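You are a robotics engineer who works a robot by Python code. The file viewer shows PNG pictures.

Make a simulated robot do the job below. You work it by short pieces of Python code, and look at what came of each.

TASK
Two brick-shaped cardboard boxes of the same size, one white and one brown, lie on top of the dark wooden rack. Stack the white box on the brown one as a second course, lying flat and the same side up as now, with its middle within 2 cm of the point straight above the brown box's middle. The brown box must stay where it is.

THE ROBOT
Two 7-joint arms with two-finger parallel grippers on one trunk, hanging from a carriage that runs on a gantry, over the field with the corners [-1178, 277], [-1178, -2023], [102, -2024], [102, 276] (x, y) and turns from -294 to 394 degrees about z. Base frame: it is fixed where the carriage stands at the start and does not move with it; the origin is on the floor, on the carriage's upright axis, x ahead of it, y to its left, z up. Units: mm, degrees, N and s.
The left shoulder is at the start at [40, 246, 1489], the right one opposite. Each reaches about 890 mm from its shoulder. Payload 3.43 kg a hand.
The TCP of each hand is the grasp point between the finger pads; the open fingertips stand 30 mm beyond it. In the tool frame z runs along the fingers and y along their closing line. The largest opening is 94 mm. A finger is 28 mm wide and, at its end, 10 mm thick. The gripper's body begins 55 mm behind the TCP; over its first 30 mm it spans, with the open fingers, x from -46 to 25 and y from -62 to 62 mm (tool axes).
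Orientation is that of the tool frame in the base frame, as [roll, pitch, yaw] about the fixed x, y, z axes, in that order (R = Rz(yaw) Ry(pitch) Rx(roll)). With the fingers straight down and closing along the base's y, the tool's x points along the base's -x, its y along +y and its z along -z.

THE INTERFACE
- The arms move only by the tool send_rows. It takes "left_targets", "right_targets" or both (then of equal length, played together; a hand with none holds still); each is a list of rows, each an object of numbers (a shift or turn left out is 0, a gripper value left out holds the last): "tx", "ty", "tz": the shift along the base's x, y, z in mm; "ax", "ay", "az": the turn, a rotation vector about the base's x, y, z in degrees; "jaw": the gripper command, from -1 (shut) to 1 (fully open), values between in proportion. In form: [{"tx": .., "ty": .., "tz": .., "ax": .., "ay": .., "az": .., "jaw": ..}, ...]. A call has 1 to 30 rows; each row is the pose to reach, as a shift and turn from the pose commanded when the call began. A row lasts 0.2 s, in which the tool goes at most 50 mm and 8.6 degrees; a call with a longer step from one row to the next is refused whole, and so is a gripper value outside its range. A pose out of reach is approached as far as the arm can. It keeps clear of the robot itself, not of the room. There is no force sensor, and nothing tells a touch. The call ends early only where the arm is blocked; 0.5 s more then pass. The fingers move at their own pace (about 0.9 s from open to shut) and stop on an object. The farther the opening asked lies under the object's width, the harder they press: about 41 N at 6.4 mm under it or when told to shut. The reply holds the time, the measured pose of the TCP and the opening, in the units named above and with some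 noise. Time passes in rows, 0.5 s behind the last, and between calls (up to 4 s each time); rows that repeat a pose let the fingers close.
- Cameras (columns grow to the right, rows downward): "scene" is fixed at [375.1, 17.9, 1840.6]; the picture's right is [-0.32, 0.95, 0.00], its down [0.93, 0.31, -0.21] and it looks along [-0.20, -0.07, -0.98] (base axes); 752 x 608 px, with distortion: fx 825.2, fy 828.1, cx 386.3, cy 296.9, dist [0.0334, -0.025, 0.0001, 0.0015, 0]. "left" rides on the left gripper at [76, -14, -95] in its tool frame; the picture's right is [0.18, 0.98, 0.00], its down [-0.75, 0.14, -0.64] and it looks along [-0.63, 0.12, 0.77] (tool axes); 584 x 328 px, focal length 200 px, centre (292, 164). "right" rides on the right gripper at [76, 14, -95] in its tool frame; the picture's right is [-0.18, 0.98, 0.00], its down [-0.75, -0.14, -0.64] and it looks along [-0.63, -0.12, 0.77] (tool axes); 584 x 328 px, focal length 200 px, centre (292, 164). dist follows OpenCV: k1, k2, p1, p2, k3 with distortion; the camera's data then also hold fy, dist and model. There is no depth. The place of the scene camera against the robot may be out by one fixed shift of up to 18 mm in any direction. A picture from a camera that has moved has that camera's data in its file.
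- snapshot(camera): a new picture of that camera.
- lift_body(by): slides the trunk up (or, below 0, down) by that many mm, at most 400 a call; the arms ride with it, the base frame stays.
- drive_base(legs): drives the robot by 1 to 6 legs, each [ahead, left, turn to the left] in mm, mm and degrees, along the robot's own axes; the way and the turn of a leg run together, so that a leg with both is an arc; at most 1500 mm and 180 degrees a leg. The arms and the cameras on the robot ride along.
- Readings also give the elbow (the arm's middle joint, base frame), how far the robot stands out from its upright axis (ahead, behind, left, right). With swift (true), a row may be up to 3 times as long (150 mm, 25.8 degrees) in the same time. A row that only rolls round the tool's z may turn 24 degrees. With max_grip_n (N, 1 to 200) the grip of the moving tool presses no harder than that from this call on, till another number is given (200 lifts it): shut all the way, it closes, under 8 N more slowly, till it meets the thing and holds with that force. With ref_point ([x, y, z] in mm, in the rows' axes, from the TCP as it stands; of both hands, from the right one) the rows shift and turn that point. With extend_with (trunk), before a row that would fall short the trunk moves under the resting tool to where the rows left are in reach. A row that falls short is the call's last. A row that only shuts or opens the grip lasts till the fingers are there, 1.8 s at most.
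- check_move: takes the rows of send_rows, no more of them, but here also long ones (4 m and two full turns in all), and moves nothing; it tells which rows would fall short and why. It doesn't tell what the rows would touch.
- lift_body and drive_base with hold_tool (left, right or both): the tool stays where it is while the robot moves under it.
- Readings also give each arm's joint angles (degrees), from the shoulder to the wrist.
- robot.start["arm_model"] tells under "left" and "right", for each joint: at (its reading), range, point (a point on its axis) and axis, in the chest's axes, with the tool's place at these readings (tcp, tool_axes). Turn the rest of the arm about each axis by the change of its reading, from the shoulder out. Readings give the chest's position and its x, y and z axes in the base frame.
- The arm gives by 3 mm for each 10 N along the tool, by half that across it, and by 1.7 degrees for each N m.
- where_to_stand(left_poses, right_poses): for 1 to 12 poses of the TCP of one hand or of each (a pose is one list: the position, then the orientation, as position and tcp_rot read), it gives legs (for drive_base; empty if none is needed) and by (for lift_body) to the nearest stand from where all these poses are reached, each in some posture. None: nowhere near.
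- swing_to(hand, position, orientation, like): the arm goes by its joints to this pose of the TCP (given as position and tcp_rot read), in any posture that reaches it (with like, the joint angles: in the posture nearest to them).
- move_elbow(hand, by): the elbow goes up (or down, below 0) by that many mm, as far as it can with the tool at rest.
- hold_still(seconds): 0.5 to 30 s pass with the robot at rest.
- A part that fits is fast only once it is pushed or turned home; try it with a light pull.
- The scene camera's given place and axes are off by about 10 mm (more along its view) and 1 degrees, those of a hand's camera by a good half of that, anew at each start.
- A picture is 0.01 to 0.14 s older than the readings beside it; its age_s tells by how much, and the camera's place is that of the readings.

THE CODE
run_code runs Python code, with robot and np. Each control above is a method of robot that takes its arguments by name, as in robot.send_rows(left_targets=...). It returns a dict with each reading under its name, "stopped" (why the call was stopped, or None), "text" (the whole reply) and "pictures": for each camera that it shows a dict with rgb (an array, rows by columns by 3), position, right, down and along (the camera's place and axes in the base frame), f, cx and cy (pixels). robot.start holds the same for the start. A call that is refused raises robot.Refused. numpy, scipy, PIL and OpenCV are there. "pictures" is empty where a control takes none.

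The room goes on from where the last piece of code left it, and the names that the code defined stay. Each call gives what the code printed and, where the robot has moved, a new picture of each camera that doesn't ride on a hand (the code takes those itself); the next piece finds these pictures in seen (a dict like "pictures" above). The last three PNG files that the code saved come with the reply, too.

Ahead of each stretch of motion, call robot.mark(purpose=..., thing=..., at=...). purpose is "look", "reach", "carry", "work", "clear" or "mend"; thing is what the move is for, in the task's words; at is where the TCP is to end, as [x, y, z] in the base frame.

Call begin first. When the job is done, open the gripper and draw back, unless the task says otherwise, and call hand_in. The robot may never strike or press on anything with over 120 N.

Request:
begin()

```text
The code runs in /workdir/runs/start0.
t: 0.0
left_position: [585.3, 210.1, 1073.9]
left_tcp_rot: [-180.0, -0.1, 180.0]
left_gripper_width: 93.9
left_joint angles: [28.3, -1.9, -3.1, 75.9, -0.8, -104.3, 4.3]
left_elbow: [227.9, 235.6, 1205.7]
right_position: [487.8, -239.9, 1019.2]
right_tcp_rot: [179.9, -0.1, 179.9]
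right_gripper_width: 94.2
right_joint angles: [9.7, -0.1, -0.9, 93.1, 0.1, -102.8, 0.8]
right_elbow: [126.5, -246.9, 1157.2]
trunk travel left (down, up): [-722.0, 59.0]
robot x, y, heading: [3.9, -2.6, 0.0]
stands out: [631.0, 94.0, 305.0, 304.0]
chest position: [0.8, -0.5, 1489.9]
chest axes: [[1.0, 0.0, 0.0], [0.0, 1.0, 0.0], [0.0, 0.0, 1.0]]
at 0 s; pictures: scene
```

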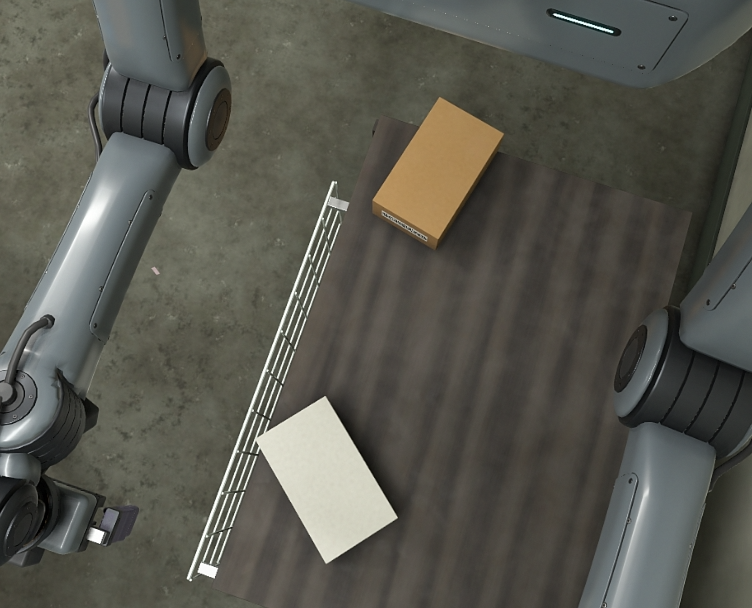

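```python
from PIL import Image
import json
print({k:v for k,v in robot.start.items() if k not in('pictures',)})
P={}
for c in ['scene','left','right']:
    r=robot.snapshot(camera=c)
    p=r['pictures'][c]; P[c]=p
    print(c,{k:v for k,v in p.items() if k!='rgb'})
    im=Image.fromarray(p['rgb']); im=im.resize((im.width*2,im.height*2),Image.LANCZOS); im.save(f'{c}0.png')
```

```text
{'stopped': None, 'text': 't: 0.0\nleft_position: [585.3, 210.1, 1073.9]\nleft_tcp_rot: [-180.0, -0.1, 180.0]\nleft_gripper_width: 93.9\nleft_joint angles: [28.3, -1.9, -3.1, 75.9, -0.8, -104.3, 4.3]\nleft_elbow: [227.9, 235.6, 1205.7]\nright_position: [487.8, -239.9, 1019.2]\nright_tcp_rot: [179.9, -0.1, 179.9]\nright_gripper_width: 94.2\nright_joint angles: [9.7, -0.1, -0.9, 93.1, 0.1, -102.8, 0.8]\nright_elbow: [126.5, -246.9, 1157.2]\ntrunk travel left (down, up): [-722.0, 59.0]\nrobot x, y, heading: [3.9, -2.6, 0.0]\nstands out: [631.0, 94.0, 305.0, 304.0]\nchest position: [0.8, -0.5, 1489.9]\nchest axes: [[1.0, 0.0, 0.0], [0.0, 1.0, 0.0], [0.0, 0.0, 1.0]]', 't': 0.0, 'left_position': [585.3, 210.1, 1073.9], 'left_tcp_rot': [-180.0, -0.1, 180.0], 'left_gripper_width': 93.9, 'left_joint angles': [28.3, -1.9, -3.1, 75.9, -0.8, -104.3, 4.3], 'left_elbow': [227.9, 235.6, 1205.7], 'right_position': [487.8, -239.9, 1019.2], 'right_tcp_rot': [179.9, -0.1, 179.9], 'right_gripper_width': 94.2, 'right_joint angles': [9.7, -0.1, -0.9, 93.1, 0.1, -102.8, 0.8], 'right_elbow': [126.5, -246.9, 1157.2], 'trunk travel left (down, up)': [-722.0, 59.0], 'robot x, y, heading': [3.9, -2.6, 0.0], 'stands out': [631.0, 94.0, 305.0, 304.0], 'chest position': [0.8, -0.5, 1489.9], 'chest axes': [[1.0, 0.0, 0.0], [0.0, 1.0, 0.0], [0.0, 0.0, 1.0]], 'arm_model': {'left': {'at': [28.33, -1.88, -3.07, 75.94, -0.77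, -104.33, 4.35], 'range': [[-66.0, 170.0], [-23.0, 147.0], [-147.0, 147.0], [2.0, 144.0], [-84.0, 84.0], [-115.0, 115.0], [-172.0, 172.0]], 'point': [[40.0, 173.2, 0.0], [40.0, 246.2, 0.0], [88.2, 242.9, -89.4], [228.1, 233.4, -283.2], [509.6, 215.9, -243.4], [585.1, 210.1, -224.1], [585.1, 210.1, -279.1]], 'axis': [[0.0, -1.0, 0.0], [0.8802, 0.0, 0.4745], [-0.4743, 0.0327, 0.8798], [-0.0627, -0.998, 0.0033], [-0.2468, 0.0188, 0.9689], [-0.0757, -0.9971, 0.0], [0.0001, 0.0, 1.0]], 'slides': [False, False, False, False, False, False, False], 'tcp': [585.1, 210.1, -414.1], 'tool_axes': [[-1.0, -0.0001, 0.0001], [-0.0001, 1.0, 0.0], [-0.0001, 0.0, -1.0]]}, 'right': {'at': [9.7, -0.13, -0.92, 93.09, 0.12, -102.79, 0.8], 'range': [[-66.0, 170.0], [-23.0, 147.0], [-147.0, 147.0], [2.0, 144.0], [-84.0, 84.0], [-115.0, 115.0], [-172.0, 172.0]], 'point': [[40.0, -173.2, 0.0], [40.0, -246.2, 0.0], [57.1, -246.0, -100.2], [127.9, -244.9, -328.7], [410.8, -240.4, -296.5], [487.0, -239.3, -279.2], [487.0, -239.3, -334.2]], 'axis': [[0.0, -1.0, 0.0], [-0.9857, 0.0, -0.1684], [0.1684, 0.0022, -0.9857], [0.0161, -0.9999, 0.0005], [0.2214, 0.0031, -0.9752], [0.0141, -0.9999, 0.0], [0.0, 0.0, -1.0]], 'slides': [False, False, False, False, False, False, False], 'tcp': [487.0, -239.3, -469.2], 'tool_axes': [[-1.0, 0.0, 0.0], [0.0, 1.0, 0.0], [0.0, 0.0, -1.0]]}}}
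scene {'position': array([ 375.1,   17.9, 1840.6]), 'right': array([-0.3182,  0.948 ,  0.    ]), 'down': array([ 0.9264,  0.3109, -0.2123]), 'along': array([-0.2012, -0.0675, -0.9772]), 'f': 825.2, 'cx': 386.3, 'cy': 296.9, 'fy': 828.1, 'dist': array([ 0.0334, -0.025 ,  0.0001,  0.0015,  0.    ]), 'model': 'radial', 'age_s': 0.039}
left {'position': array([ 508.8,  196.5, 1168.5]), 'right': array([-1.839e-01,  9.830e-01,  8.000e-04]), 'down': array([0.7539, 0.1405, 0.6417]), 'along': array([ 0.6307,  0.1186, -0.767 ]), 'f': 199.5, 'cx': 292.0, 'cy': 164.0, 'age_s': 0.027}
right {'position': array([ 410.2, -225.1, 1114.5]), 'right': array([1.831e-01, 9.831e-01, 3.000e-04]), 'down': array([ 0.7538, -0.1406,  0.6419]), 'along': array([ 0.6311, -0.1173, -0.7668]), 'f': 199.5, 'cx': 292.0, 'cy': 164.0, 'age_s': 0.04}
at 0 s; pictures: scene0.png, left0.png, right0.png
```

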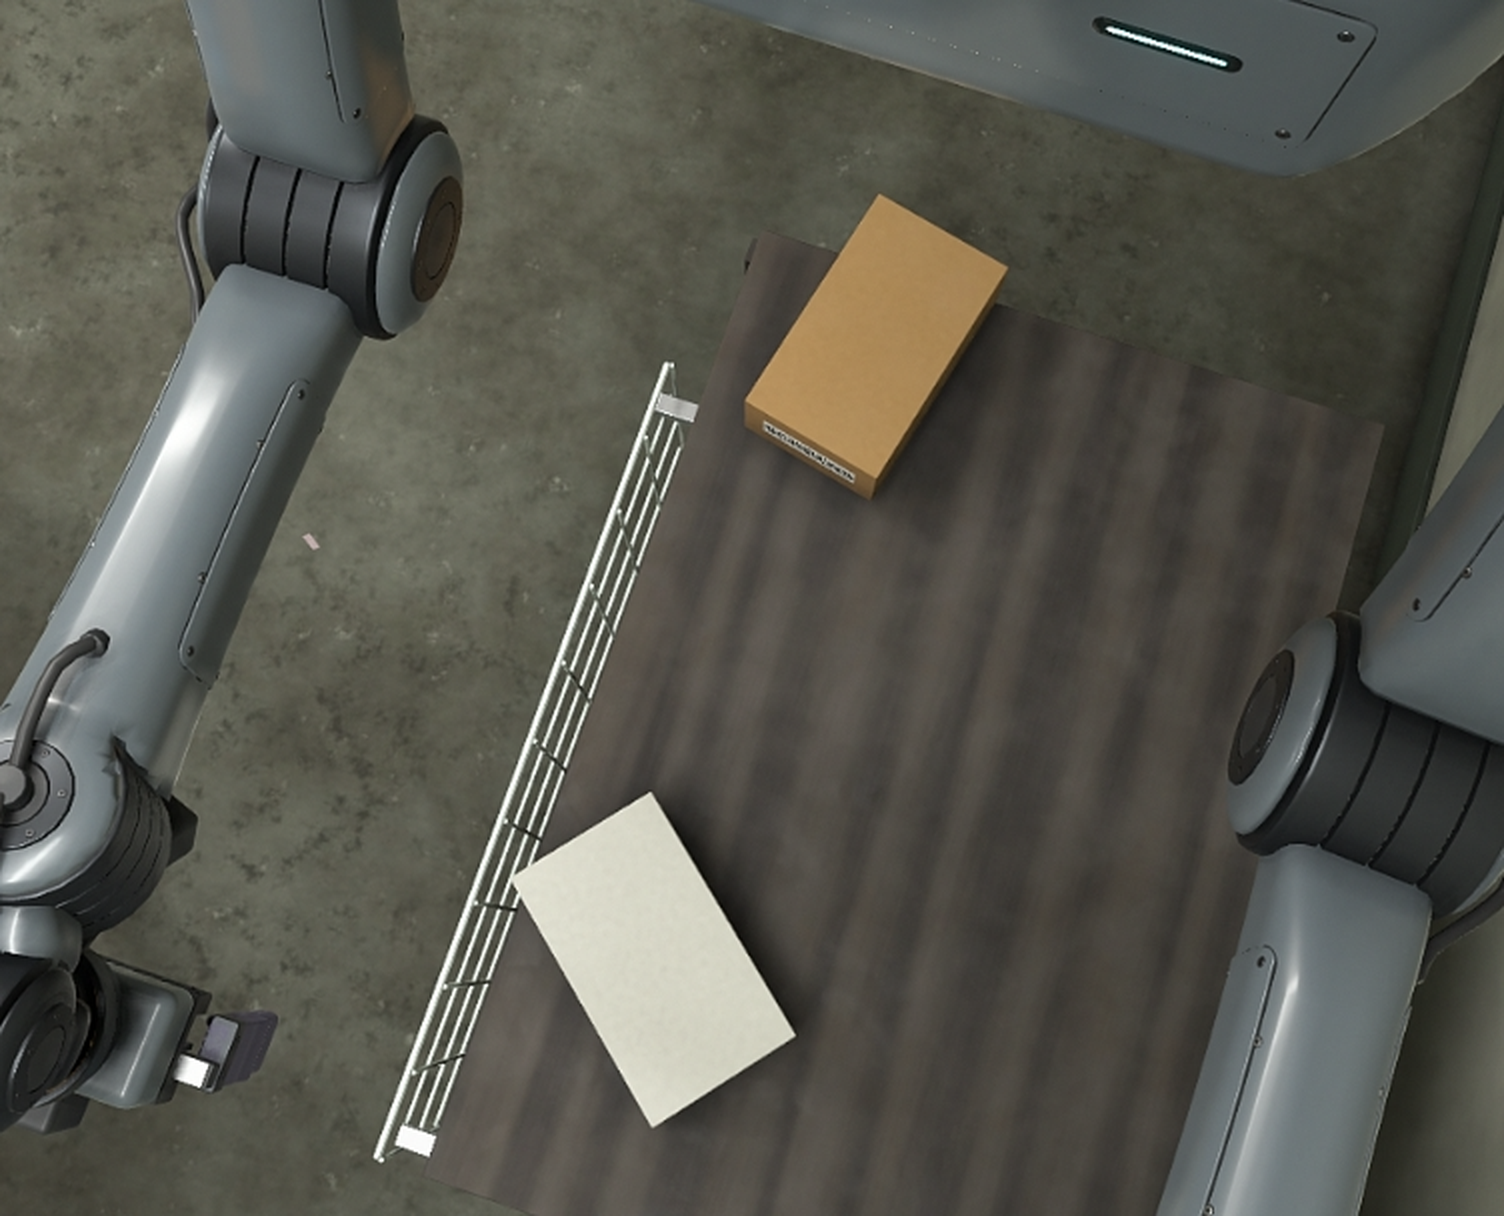

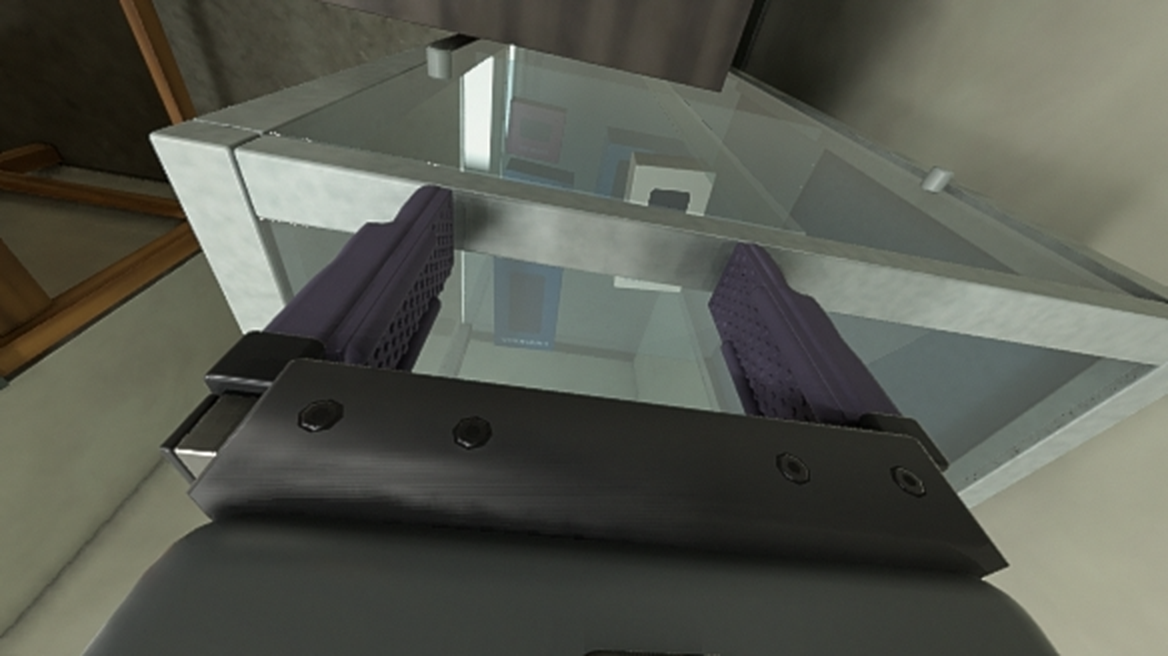

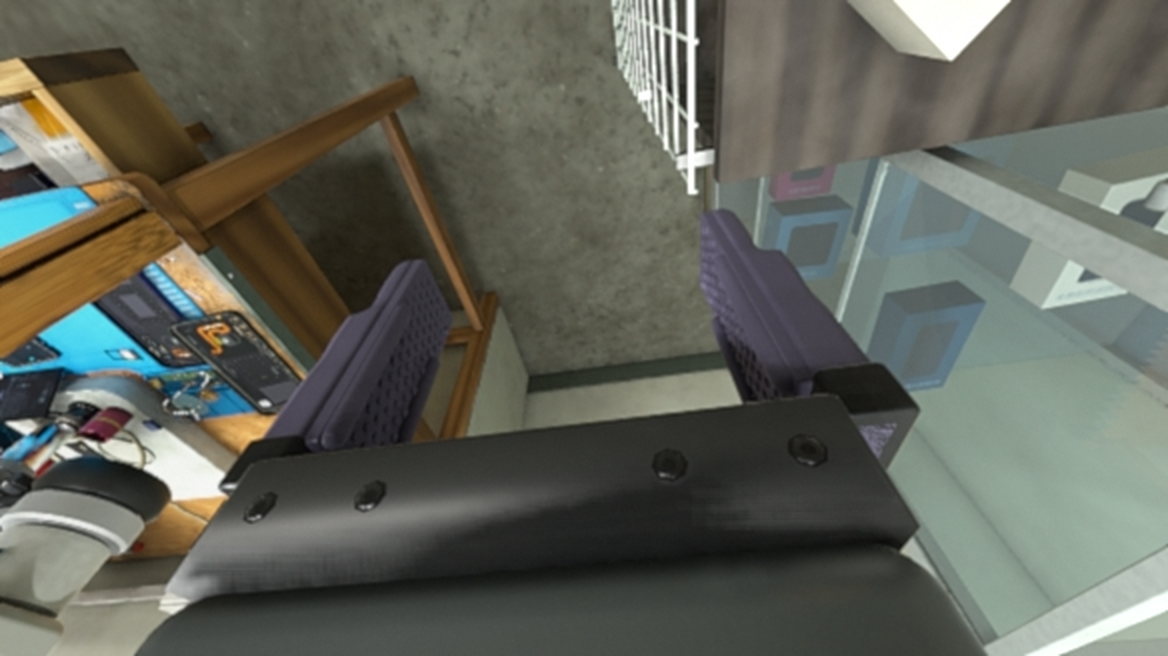

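```python
import cv2
def ray(p,u,v):
    if 'dist' in p:
        K=np.array([[p['f'],0,p['cx']],[0,p['fy'],p['cy']],[0,0,1]])
        x,y=cv2.undistortPoints(np.array([[[u,v]]],float),K,np.array(p['dist']))[0,0]
    else:
        x,y=(u-p['cx'])/p['f'],(v-p['cy'])/p['f']
    d=p['along']+x*p['right']+y*p['down']
    return np.array(p['position'],float),d/np.linalg.norm(d)
def onz(p,u,v,z):
    o,d=ray(p,u,v); return o+d*(z-o[2])/d[2]
def tri(rs):
    A=np.zeros((3,3));b=np.zeros(3)
    for o,d in rs:
        M=np.eye(3)-np.outer(d,d);A+=M;b+=M@o
    X=np.linalg.solve(A,b)
    return X,[np.linalg.norm(np.cross(X-o,d)) for o,d in rs]
def proj(p,X):
    v=np.array(X,float)-p['position']
    c=np.array([v@p['right'],v@p['down'],v@p['along']])
    if 'dist' in p:
        K=np.array([[p['f'],0,p['cx']],[0,p['fy'],p['cy']],[0,0,1]])
        return cv2.projectPoints(c.reshape(1,1,3),np.zeros(3),np.zeros(3),K,np.array(p['dist']))[0][0,0]
    return np.array([p['cx']+p['f']*c[0]/c[2],p['cy']+p['f']*c[1]/c[2]])
def crop(p,box,s,name):
    im=Image.fromarray(p['rgb']).crop(box); im=im.resize((im.width*s,im.height*s),Image.BICUBIC); im.save(name)
crop(P['scene'],(180,380,420,608),5,'a.png')
crop(P['scene'],(350,80,530,260),6,'b.png')
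crop(P['right'],(300,0,584,120),5,'c.png')
print(tri([ray(P['scene'],326.3,563.5),ray(P['right'],475,30)]))
print(tri([ray(P['scene'],212.5,587.5),ray(P['right'],359,91)]))
print(tri([ray(P['scene'],189.5,580),ray(P['right'],346,96)]))
```

```text
(array([485.12240274, -16.58384134, 829.7892722 ]), [np.float64(5.290018002466109), np.float64(5.290018002466256)])
(array([ 560.16721411, -138.30853624,  772.52844241]), [np.float64(8.158944001584695), np.float64(8.158944001584517)])
(array([ 557.77328379, -164.42984443,  789.59045565]), [np.float64(8.617678487347986), np.float64(8.617678487347906)])
at 0 s; pictures: a.png, b.png, c.png
```

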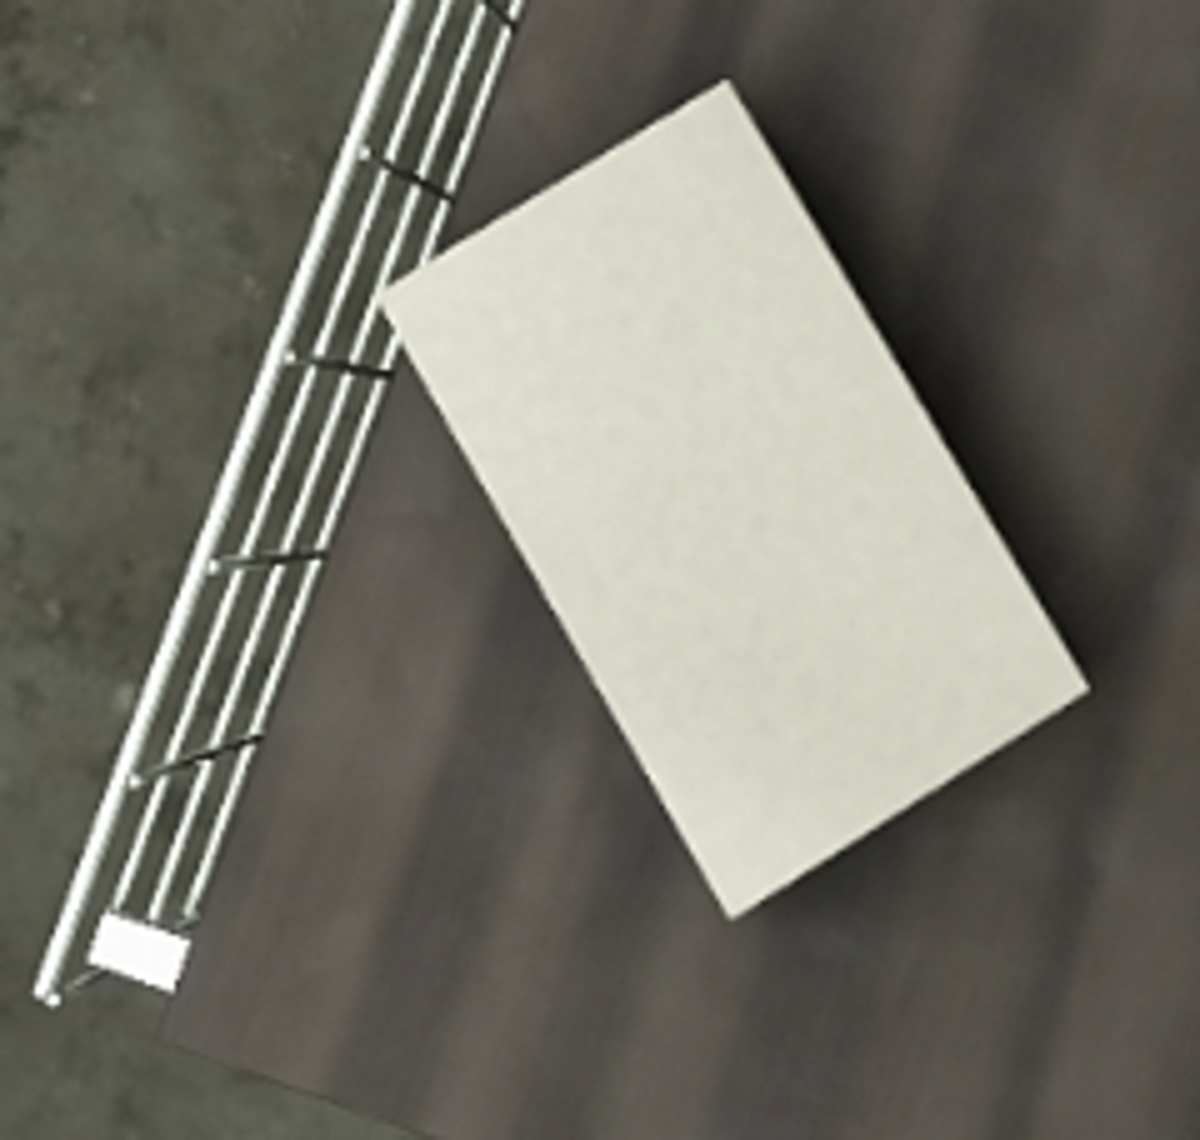

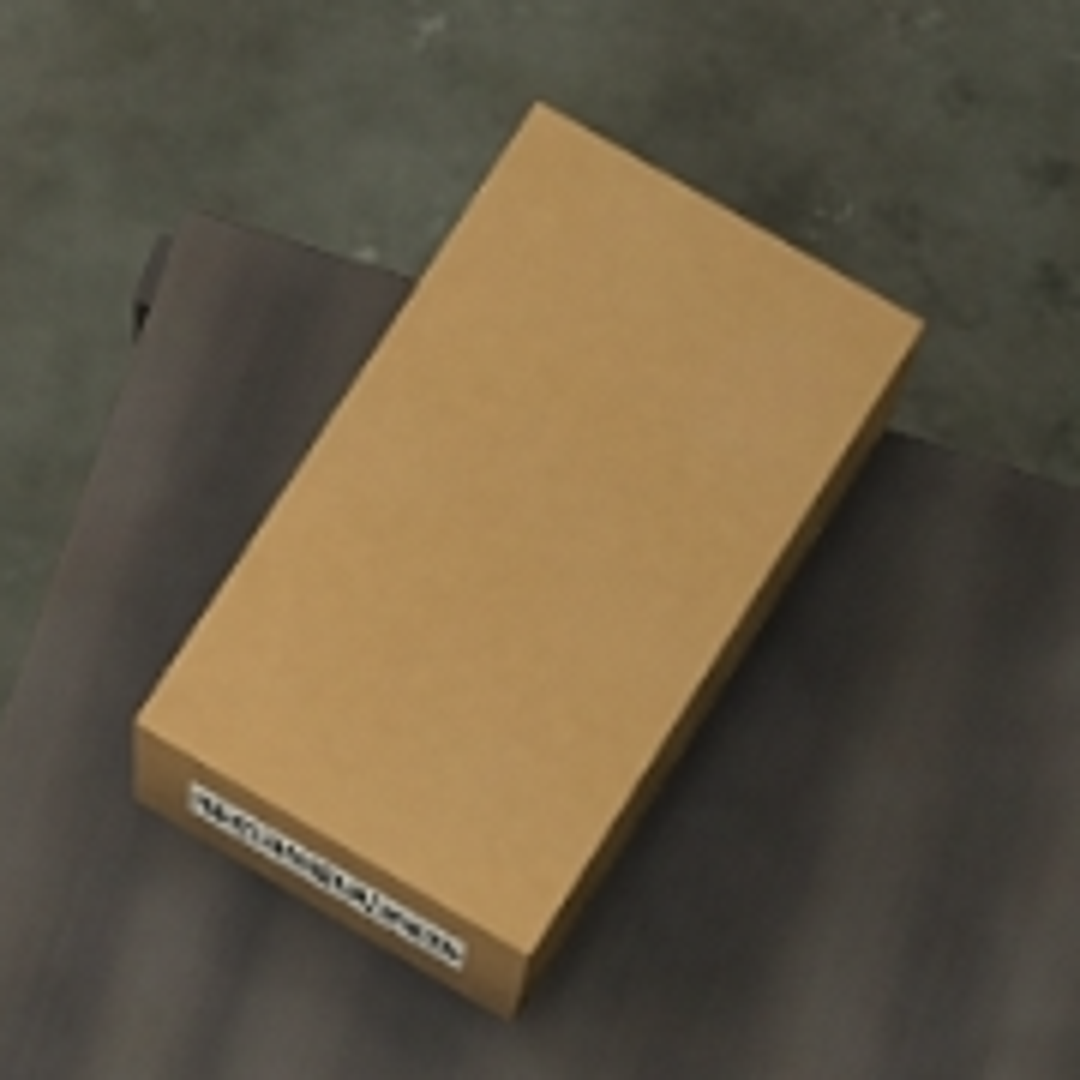

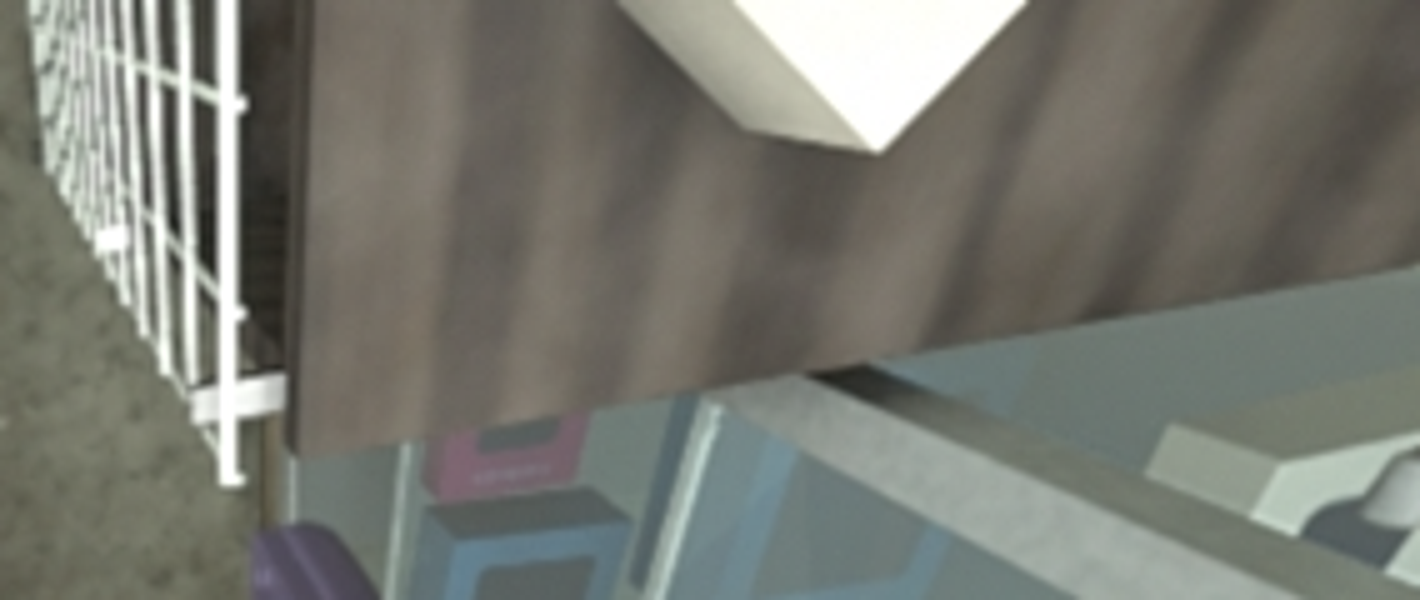

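```python
S=P['scene']
def px(box,s,pts): return [(box[0]+(x+0.0)/s-0.5,box[1]+(y+0.0)/s-0.5) for x,y in pts]
W=px((180,380),5,[(727,78),(1091,688),(732,921),(380,298)])
B=px((350,80),6,[(538,99),(926,321),(528,957),(135,720)])
Bb=px((350,80),6,[(515,1022),(135,797)])
for z in (810,830,850):
  for n,C in(('W',W),('B',B)):
    Q=np.array([onz(S,u,v,z) for u,v in C])
    e=np.roll(Q,-1,0)-Q
    print(z,n,Q.mean(0).round(1),np.linalg.norm(e,axis=1).round(1),np.degrees(np.arctan2(e[:,1],e[:,0])).round(1))
    if z==830: print(Q.round(1))
# height of the brown
for t,b in((B[2],Bb[0]),(B[3],Bb[1])):
    T=onz(S,*t,830)
    X,_=tri([(T,np.array([0,0,1.])),ray(S,*b)]); print(T,X,_)
R=P['right']
T=tri([ray(S,*W[2]),ray(R,*px((300,0),5,[(879,154)])[0])]);print(T)
o,d=ray(R,*px((300,0),5,[(879,154)])[0]); T=o+d*(830-o[2])/d[2]
print(T,tri([(T,np.array([0,0,1.])),ray(R,*px((300,0),5,[(745,128)])[0])]))
for u,v in [(379,116),(692,212),(212.5,587.5),(590,600)]: print(onz(S,u,v,775))
for u,v in [(334,181),(189.5,579)]: print(onz(S,u,v,790))
```

```text
810 W [399.2 -52.  810. ] [171.6 100.9 170.6 100.2] [  50.2  -39.6 -130.   141. ]
810 B [-26.1 -44.2 810. ] [100.6 171.6 100.6 171. ] [  76.7  -13.1 -103.6  166.9]
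830 W [398.8 -50.7 830. ] [168.2  99.  167.3  98.2] [  50.2  -39.6 -130.   141. ]
[[ 306.8  -84.1  830. ]
 [ 414.4   45.2  830. ]
 [ 490.7  -17.8  830. ]
 [ 383.1 -145.9  830. ]]
830 B [-18.3 -43.  830. ] [ 98.6 168.3  98.7 167.7] [  76.7  -13.1 -103.6  166.9]
[[-111.5  -71.9  830. ]
 [ -88.8   24.1  830. ]
 [  75.1  -14.1  830. ]
 [  51.8 -110.   830. ]]
850 W [398.3 -49.3 850. ] [164.9  97.  164.   96.3] [  50.2  -39.6 -130.   141. ]
850 B [-10.6 -41.8 850. ] [ 96.7 165.   96.7 164.4] [  76.7  -13.1 -103.6  166.9]
[ 75.10740206 -14.07462718 830.        ] [ 75.09568894 -13.96395754 778.90424932] [np.float64(0.11128776803784331), np.float64(0.11128776803784038)]
[  51.82961533 -109.98038873  830.        ] [  51.99369607 -110.39209838  777.49213676] [np.float64(0.4432012305491593), np.float64(0.44320123054920674)]
(array([485.30612781, -16.90178032, 830.85242991]), [np.float64(5.342924554351772), np.float64(5.342924554351841)])
[480.13061633 -15.84649297 830.        ] (array([479.96338355, -15.79090214, 776.56197999]), [np.float64(0.17623037189929672), np.float64(0.17623037189945367)])
[ -83.29829374 -146.6643933   775.        ]
[-85.30066087 296.56162871 775.        ]
[ 566.95911042 -142.15009617  775.        ]
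[433.48582641 298.69833129 775.        ]
[  30.68046205 -171.7871864   790.        ]
[ 563.99509923 -169.75228492  790.        ]
at 0 s; pictures: none, as the robot has not moved
```

```python
def avgshot(c,n=4):
    ps=[robot.snapshot(camera=c)['pictures'][c] for _ in range(n)]
    p=dict(ps[0]); p['rgb']=np.mean([q['rgb'] for q in ps],0).round().astype(np.uint8)
    for k in('position','right','down','along'): p[k]=np.mean([q[k] for q in ps],0)
    return p
for c in P: P[c]=avgshot(c)
S,L0,R0=P['scene'],P['left'],P['right']
crop(L0,(60,0,400,200),4,'a.png')
crop(R0,(330,0,584,328),4,'b.png')
from PIL import ImageDraw
box=(0,440,180,608);s=6
im=Image.fromarray(S['rgb']).crop(box); im=im.resize((im.width*s,im.height*s),Image.BICUBIC)
im=Image.fromarray((255*(np.array(im)/255)**0.7).astype(np.uint8))
d=ImageDraw.Draw(im)
tcp=np.array([487.6,-239.7,1019.3])
for dx in(-14,14):
  for dy in(47,57):
    for dz in(-30,0,30,55):
        u,v=proj(S,tcp+[dx,dy,dz]); x,y=(u+.5-box[0])*s,(v+.5-box[1])*s
        d.ellipse([x-3,y-3,x+3,y+3],fill='red' if dz==-30 else 'yellow')
im.save('c.png')
```

```text
at 0 s; pictures: a.png, b.png, c.png
```

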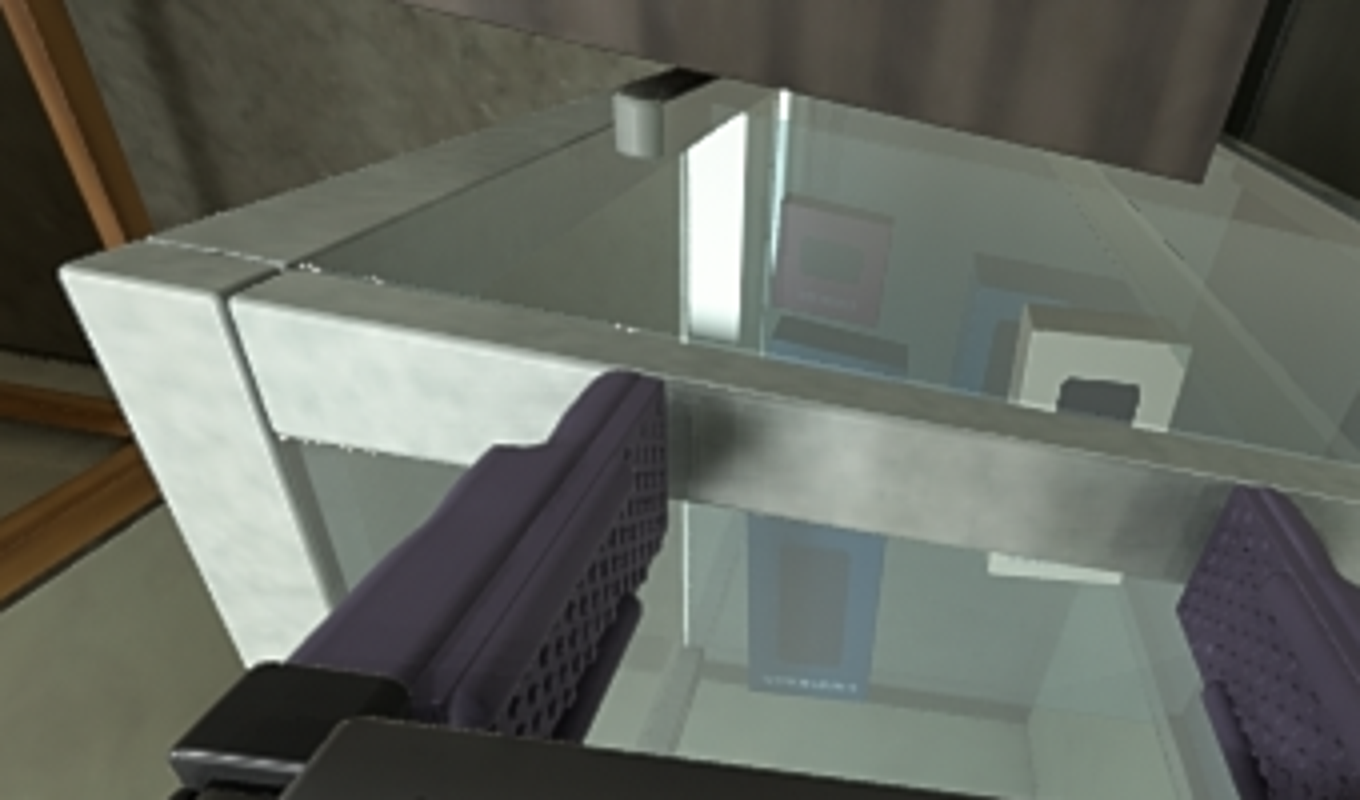

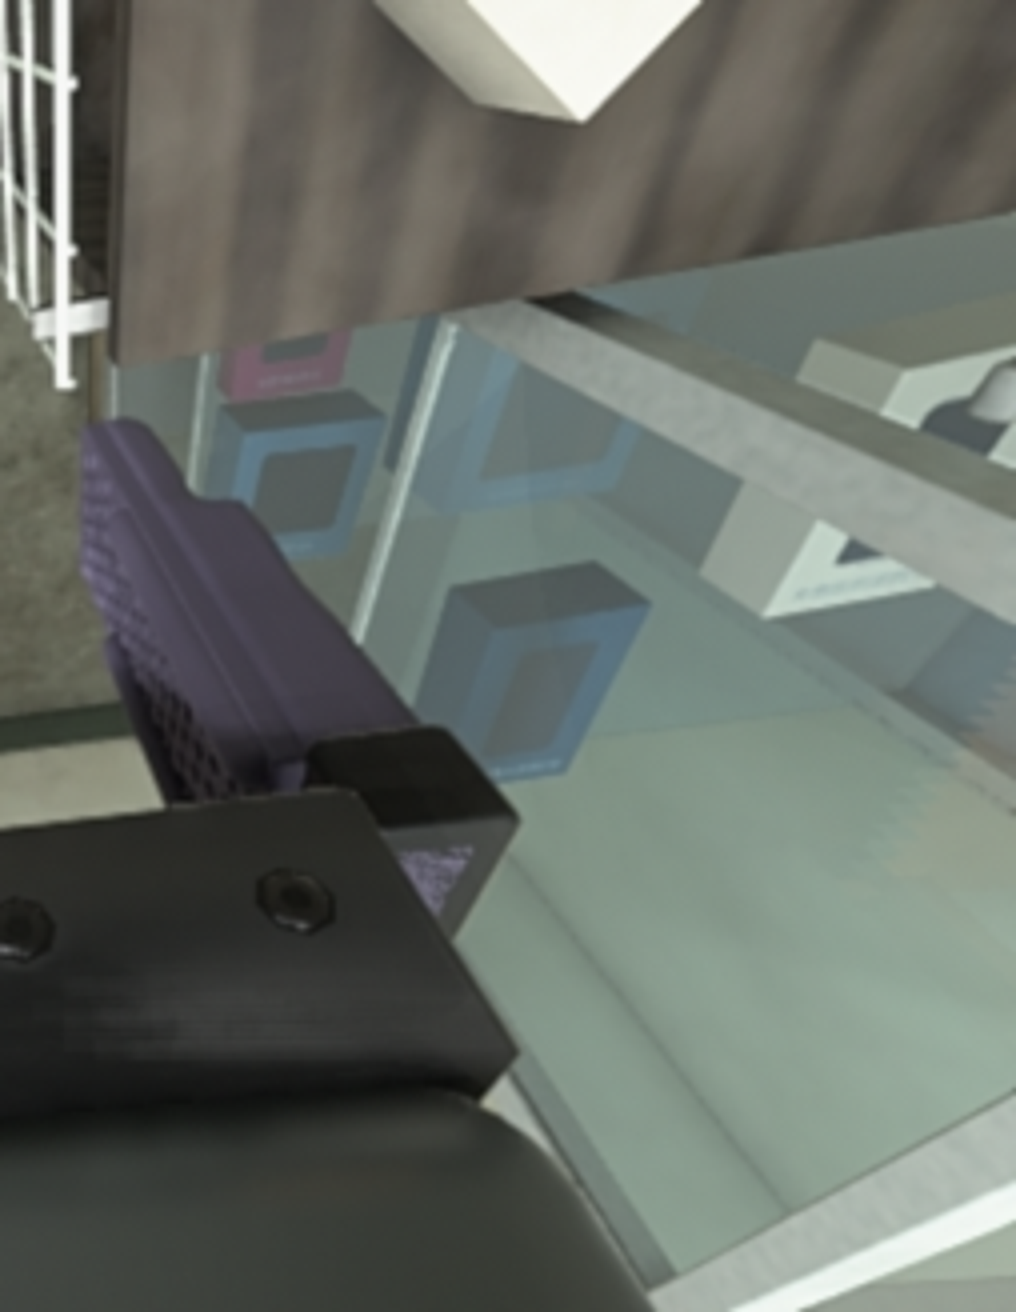

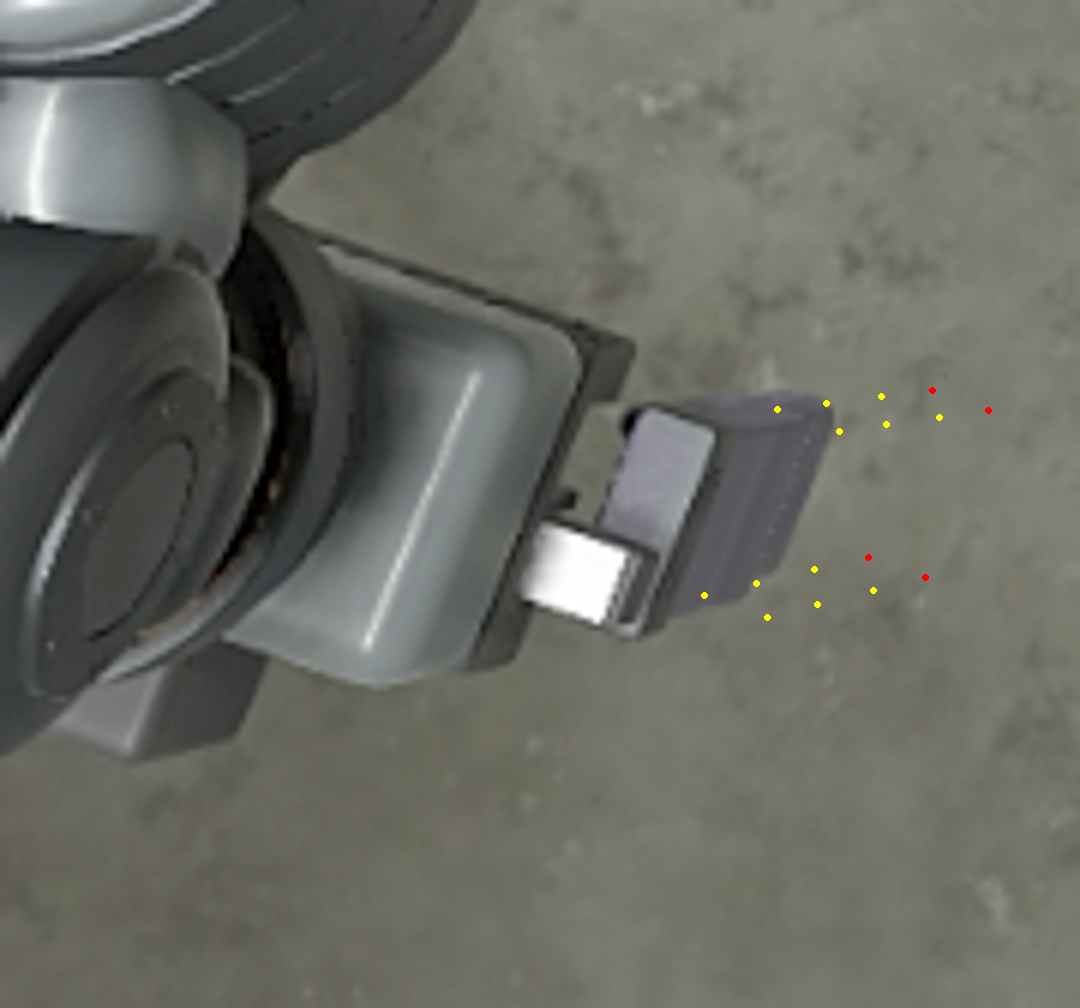

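```python
from scipy.spatial.transform import Rotation as Rot
from scipy.optimize import least_squares
def adj(p,d):
    q=dict(p); Rm=Rot.from_rotvec(np.radians(d[3:6])).as_matrix()
    q['position']=np.array(p['position'])+d[:3]
    for k in('right','down','along'): q[k]=Rm@np.array(p[k])
    return q
# cabinet corner
c=px((60,0),4,[(60,268)])[0]
o,d=ray(L0,*c)
for pp in px((330,0),4,[(530,300),(1016,550)]):
    o2,d2=ray(R0,*pp)
    t=np.linalg.solve(np.array([d[:2],-d2[:2]]).T,(o2-o)[:2]); print('cabinet corner',o+t[0]*d)
wS=px((180,380),5,[(54,1000),(135,781),(213,568),(160,1040)])
wR=px((300,0),5,[(240,483),(243,313),(243,104),(296,456)])
bR=px((300,0),5,[(879,154),(745,128)])
eR=px((300,0),5,[(737,0),(1028,0),(1420,266),(315,0)])
fS=px((0,440),6,[(833,405),(775,575)])
farL=px((60,0),4,[(410,5),(1200,183)])
def boxc(cx,cy,h,l,w,z):
    a=np.radians(h);u=np.array([np.cos(a),np.sin(a),0]);v=np.array([-np.sin(a),np.cos(a),0]);c=np.array([cx,cy,z])
    return np.array([c-u*l/2+v*w/2,c+u*l/2+v*w/2,c+u*l/2-v*w/2,c-u*l/2-v*w/2])
def dline(p,A,B,uv):
    a,b=proj(p,A),proj(p,B);t=(b-a)/np.linalg.norm(b-a);e=np.array(uv)-a
    return t[0]*e[1]-t[1]*e[0]
def res(x):
    s=adj(S,x[0:6]);r=adj(R0,x[6:12]);l=adj(L0,x[12:18])
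    z0,H,Ln,Wd=x[18:22]
    Wc=boxc(*x[22:25],Ln,Wd,z0+H);Bc=boxc(*x[25:28],Ln,Wd,z0+H)
    o=[x[0:3]/11,x[3:6]/0.7,x[6:9]/3.5,x[9:12]/0.4,x[12:15]/3.5,x[15:18]/0.4]
    for i in range(4): o.append((proj(s,Wc[i])-W[i])/.5)
    for i,j in enumerate([3,0,1,2]): o.append((proj(s,Bc[j])-B[i])/.5)
    o.append((proj(s,Bc[1]-[0,0,H])-Bb[0])/.7);o.append((proj(s,Bc[2]-[0,0,H])-Bb[1])/.7)
    o.append((proj(r,Wc[2])-bR[0])/.5);o.append((proj(r,Wc[2]-[0,0,H])-bR[1])/.7)
    o.append([dline(r,Wc[2],Wc[3],eR[0])/.5,dline(r,Wc[2],Wc[1],eR[1])/.5])
    for i in range(3):
        X=np.r_[x[28+2*i:30+2*i],x[34]]
        o.append((proj(s,X)-wS[i])/.6);o.append((proj(r,X)-wR[i])/.6)
    K=np.r_[x[35:37],z0];K2=np.r_[x[37:39],z0]
    o.append((proj(s,K)-wS[3])/1);o.append((proj(r,K)-wR[3])/1)
    o.append([dline(r,K,K2,eR[2])/.7,dline(l,K,K2,farL[0])/.7]);o.append((proj(l,K2)-farL[1])/.7)
    for dx,f in zip((-14,14),fS): o.append((proj(s,tcp+[dx,57,-28])-f)/2)
    return np.concatenate([np.ravel(a) for a in o])
x0=np.r_[np.zeros(18),770,52,168,99,399,-50,50,-18,-43,-13,560,-165,510,-165,460,-165,790,567,-142,567,297]
f=least_squares(res,x0);x=f.x
sd=np.sqrt(np.diag(np.linalg.inv(f.jac.T@f.jac)))
np.set_printoptions(suppress=True,precision=1,linewidth=150)
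print(f.cost);print(x[:18]);print(x[18:28],sd[18:28]);print(x[28:]);print(f.fun)
X0=x.copy()
```

```text
cabinet corner [ 571.91960845   57.12973113 1020.98270487]
cabinet corner [ 574.63770231   51.1280863  1014.63022798]
10.333271443981358
[-4.6 16.8 -3.6  0.3  0.1 -0.3  1.9  3.7 -0.7  0.3 -0.1  0.5  5.7  0.   0.6 -0.  -0.5  0.1]
[755.8  55.5 170.4 100.1 391.9 -28.8  50.  -31.7 -19.2 -13.4] [7.8 1.8 2.6 1.5 2.  2.6 0.4 7.5 4.1 0.4]
[ 558.2 -148.   504.3 -147.5  450.8 -147.5  775.6  561.7 -123.3  561.5  328.9]
[-0.4  1.5 -0.3  0.5  0.2 -0.4  0.5  1.1 -0.2  0.7 -0.3  1.4  1.6  0.   0.2 -0.  -1.3  0.2  0.7  0.7  0.3  0.3  0.4 -0.4 -1.3 -0.8 -0.   0.2  0.
  0.2  0.3 -1.  -0.2 -0.1 -0.6  0.3  0.4  0.6  0.2 -0.5  0.5  0.2  0.6 -0.1 -0.2  0.1  0.1 -0.3  0.1 -0.  -0.1  0.1 -0.1 -0.2  0.1  0.1 -0.1 -0.5
  0.4  0.5  0.4 -0.3 -0.   0.2  0.5  0.7 -0.1  0.6]
at 0 s; pictures: none, as the robot has not moved
```

```python
Z=np.array([0,0,1.])
TH=22.
def hands(c,h,gap,zc,th=None,gapR=None):
    """poses of both TCPs: fingertip corners at distance gap from the box's middle plane, at height zc"""
    th=np.radians(TH if th is None else th);a=np.radians(h)
    n=np.array([-np.sin(a),np.cos(a),0]);C=np.array([c[0],c[1],zc]);out={}
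    for k,s,g in(('left',1,gap),('right',-1,gap if gapR is None else gapR)):
        z=-s*n*np.sin(th)-Z*np.cos(th);x=n*np.cos(th)-s*Z*np.sin(th);y=np.cross(z,x)
        out[k]=(C+s*n*g-30*z+s*14*x,Rot.from_matrix(np.array([x,y,z]).T))
    return out
def meas(r): return {k:(np.array(r[k+'_position'],float),Rot.from_euler('xyz',r[k+'_tcp_rot'],degrees=True)) for k in('left','right')}
def rows(path,cmd):
    o={}
    for k in('left','right'):
        o[k+'_targets']=[dict(zip(('tx','ty','tz','ax','ay','az'),map(float,np.r_[p[k][0]-cmd[k][0],(p[k][1]*cmd[k][1].inv()).as_rotvec(degrees=True)]))) for p in path]
    return o
Rd=Rot.from_euler('xyz',[180,0,180],degrees=True)
cmd={'left':(np.array([585.2,210.1,1074.5]),Rd),'right':(np.array([487.5,-239.7,1019.8]),Rd)}
cw,hw,cb,hb=X0[22:24],X0[24],X0[25:27],X0[27]
path=[hands(cw,hw,80,960),hands(cw,hw,70,860),hands(cw,hw,60,785),hands(cw,hw,45,785),hands(cw,hw,45,870)]
for t in np.linspace(0.1,1,10): path.append(hands(cw+(cb-cw)*t,hw+(hb-hw)*t,45,870))
path+= [hands(cb,hb,45,840),hands(cb,hb,70,840),hands(cb,hb,90,940)]
r=robot.check_move(**rows(path,cmd));print(r['text']);print([k for k in r])
def pl(p): return [*map(float,p[0]),*map(float,p[1].as_euler('xyz',degrees=True))]
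r=robot.where_to_stand(left_poses=[pl(path[i]['left']) for i in(3,4,9,14,15)],right_poses=[pl(path[i]['right']) for i in(3,4,9,14,15)]);print(r['text'])
```

```text
right hand would fall short: row 1, 2, 3, 4, 5, 6, 7, 8, 9, 10, 11, 12, 13, 14, 15, 16, 17, 18 (row 1: the arm would meet the robot's body; short by 19.0 mm and 6.0 degrees; another posture of the arm reaches the last pose; with extend_with the robot looks for a place from which the rows are in reach)
['stopped', 'text', 'right hand would fall short', 'pictures']
legs: [[99.0, 0.0, 0.0]]
by: -100.0
at 0 s; pictures: scene
```

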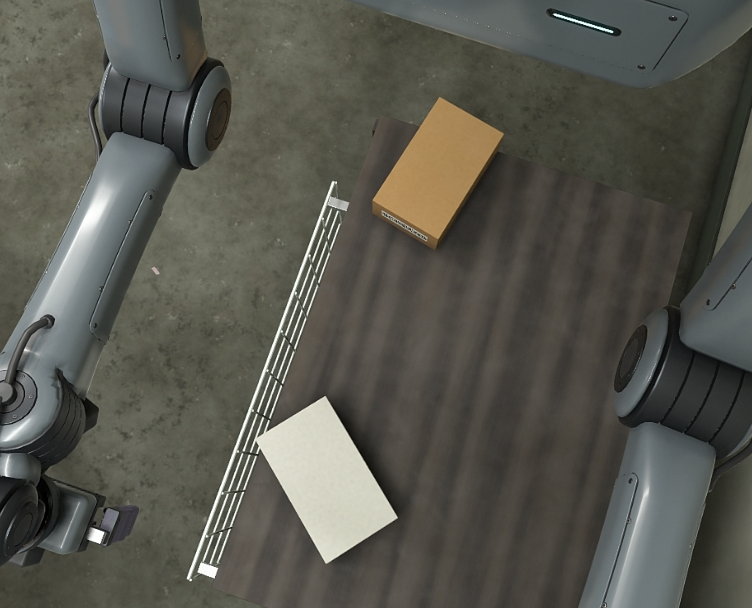

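```python
AM=robot.start['arm_model']
def fk(k,q,chest=(0.8,-0.5,1489.9),yaw=0):
    m=AM[k];Rm=np.eye(3);t=np.zeros(3);pts=[]
    for i in range(7):
        a=np.array(m['axis'][i]);a=a/np.linalg.norm(a);p=np.array(m['point'][i])
        pts.append(Rm@p+t)
        Ri=Rot.from_rotvec(a*np.radians(q[i]-m['at'][i])).as_matrix()
        t=t+Rm@(p-Ri@p);Rm=Rm@Ri
    Y=Rot.from_euler('z',yaw,degrees=True).as_matrix()
    return Y@(Rm@np.array(m['tcp'])+t)+chest,Rot.from_matrix(Y@Rm@np.array(m['tool_axes']).T),np.array(pts)@Y.T+chest
def ik(k,pose,q0,chest=(0.8,-0.5,1489.9),yaw=0,w=0.01):
    rg=np.array(AM[k]['range']);q0=np.clip(q0,rg[:,0]+.1,rg[:,1]-.1)
    def f(q):
        p,r,_=fk(k,q,chest,yaw);return np.r_[p-pose[0],(r*pose[1].inv()).as_rotvec(degrees=True)*3,w*(q-q0)]
    s=least_squares(f,q0,bounds=(rg[:,0],rg[:,1]));return s.x,np.linalg.norm(s.fun[:6])
def show(path,chest,ks=('left','right'),q0=None):
  for k in ks:
    q=np.array(AM[k]['at'] if q0 is None else q0[k])
    for p in path:
        q,e=ik(k,p[k],q,chest);print(k,p[k][0].round(0),q.round(0),round(e,1),'elbow',fk(k,q,chest)[2][3].round(0))
show(path[:5]+path[6:15:2]+path[15:],(0.8,-.5,1490))
print()
show(path[:5]+path[6:15:2]+path[15:],(0.8,-.5,1440),('right',))
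```

```text
left [312.  38. 983.] [-17.  12. -33. 115.  -7. -72.   2.] 0.0 elbow [ -33.  300. 1162.]
left [320.  32. 883.] [-13.  11. -36.  96.  -4. -57.   1.] 0.0 elbow [ -10.  292. 1157.]
left [327.  25. 808.] [ -8.   7. -37.  78.  -2. -45.  -0.] 0.0 elbow [  19.  269. 1151.]
left [339.  16. 808.] [ -6.   6. -37.  76.  -2. -46.  -0.] 0.0 elbow [  30.  260. 1150.]
left [339.  16. 893.] [-10.   8. -36.  95.  -3. -59.   0.] 0.0 elbow [   6.  277. 1153.]
left [265.  28. 893.] [-18.  16. -37. 103. -11. -57.  -2.] 0.0 elbow [ -36.  318. 1167.]
left [194.  38. 893.] [-23.  23. -41. 108. -14. -54.  -7.] 0.0 elbow [ -62.  358. 1186.]
left [123.  45. 893.] [-26.  29. -46. 111. -13. -52. -13.] 0.0 elbow [ -76.  392. 1206.]
left [ 54.  48. 893.] [-29.  34. -53. 113. -10. -50. -23.] 0.0 elbow [ -84.  416. 1223.]
left [-16.  48. 893.] [-30.  37. -62. 112.  -4. -50. -35.] 0.0 elbow [ -89.  428. 1233.]
left [-16.  48. 863.] [-28.  35. -61. 106.  -5. -46. -35.] 0.0 elbow [ -86.  416. 1224.]
left [-10.  72. 863.] [-29.  38. -59. 107.  -8. -44. -32.] 0.0 elbow [ -81.  434. 1234.]
left [ -5.  92. 963.] [-33.  49. -58. 128.  -9. -53. -28.] 0.0 elbow [ -79.  483. 1278.]
right [472. -96. 983.] [  17.  -13.   -4.   73.   19. -107.   30.] 0.0 elbow [ 169. -169. 1184.]
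right [464. -89. 883.] [ 21. -15.   4.  53.  15. -89.  29.] 0.0 elbow [ 185. -161. 1194.]
right [456. -83. 808.] [ 34. -12.  11.  18.   5. -68.  36.] 0.0 elbow [ 251. -181. 1230.]
right [445. -73. 808.] [ 28. -14.   9.  27.   7. -71.  35.] 0.0 elbow [ 225. -170. 1214.]
right [445. -73. 893.] [ 16. -15.   1.  60.  10. -92.  36.] 0.0 elbow [ 159. -157. 1184.]
right [349. -82. 893.] [ -5. -17.  -1.  84.  15. -93.  40.] 0.0 elbow [  45. -147. 1165.]
right [251. -88. 893.] [-24. -21.  -1. 101.  18. -87.  42.] 0.0 elbow [ -57. -124. 1188.]
right [152. -91. 893.] [-42. -23.   7. 110. -26. -75.  83.] 0.0 elbow [-145. -118. 1236.]
right [ 52. -90. 893.] [-59. -23.   6. 114. -27. -58.  91.] 0.0 elbow [-213. -117. 1303.]
right [-48. -86. 893.] [-66. -23.  14. 108. -42. -43. 104.] 25.3 elbow [-235. -121. 1334.]
right [-48. -86. 863.] [-66. -23.  11. 104. -31. -38.  97.] 9.8 elbow [-234. -120. 1334.]
right [ -54. -111.  863.] [-66. -23.  15. 104. -35. -37.  98.] 6.7 elbow [-235. -122. 1334.]
right [ -58. -130.  963.] [-66. -23.  29. 121. -75. -47. 128.] 38.7 elbow [-238. -128. 1336.]

right [472. -96. 983.] [  17.  -12.   -7.   81.   19. -115.   33.] 0.0 elbow [ 169. -174. 1133.]
right [464. -89. 883.] [ 17. -14.  -1.  65.  16. -99.  30.] 0.0 elbow [ 168. -162. 1136.]
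right [456. -83. 808.] [ 22. -15.   5.  47.  13. -84.  31.] 0.0 elbow [ 190. -161. 1147.]
right [445. -73. 808.] [ 19. -16.   4.  50.  13. -85.  31.] 0.0 elbow [ 177. -156. 1142.]
right [445. -73. 893.] [  13.  -15.   -4.   71.   15. -101.   34.] 0.0 elbow [ 146. -158. 1129.]
right [349. -82. 893.] [  -6.  -14.   -7.   93.   21. -101.   39.] 0.0 elbow [  37. -158. 1111.]
right [251. -88. 893.] [-25. -16.  -9. 109.  26. -95.  43.] 0.0 elbow [ -70. -148. 1134.]
right [152. -91. 893.] [-40. -23.  12. 117. -65. -80. 118.] 0.1 elbow [-137. -120. 1179.]
right [ 52. -90. 893.] [-64. -15.  -0. 124. -30. -60. 104.] 0.0 elbow [-240. -156. 1270.]
right [-48. -86. 893.] [-66. -23.  19. 116. -62. -50. 121.] 43.4 elbow [-236. -124. 1285.]
right [-48. -86. 863.] [-66. -23.  16. 111. -50. -46. 110.] 33.7 elbow [-235. -122. 1284.]
right [ -54. -111.  863.] [-66. -23.  21. 111. -54. -44. 111.] 29.1 elbow [-236. -125. 1285.]
right [ -58. -130.  963.] [-66. -23.  28. 129. -84. -52. 141.] 50.8 elbow [-238. -128. 1286.]
at 0 s; pictures: none, as the robot has not moved
```

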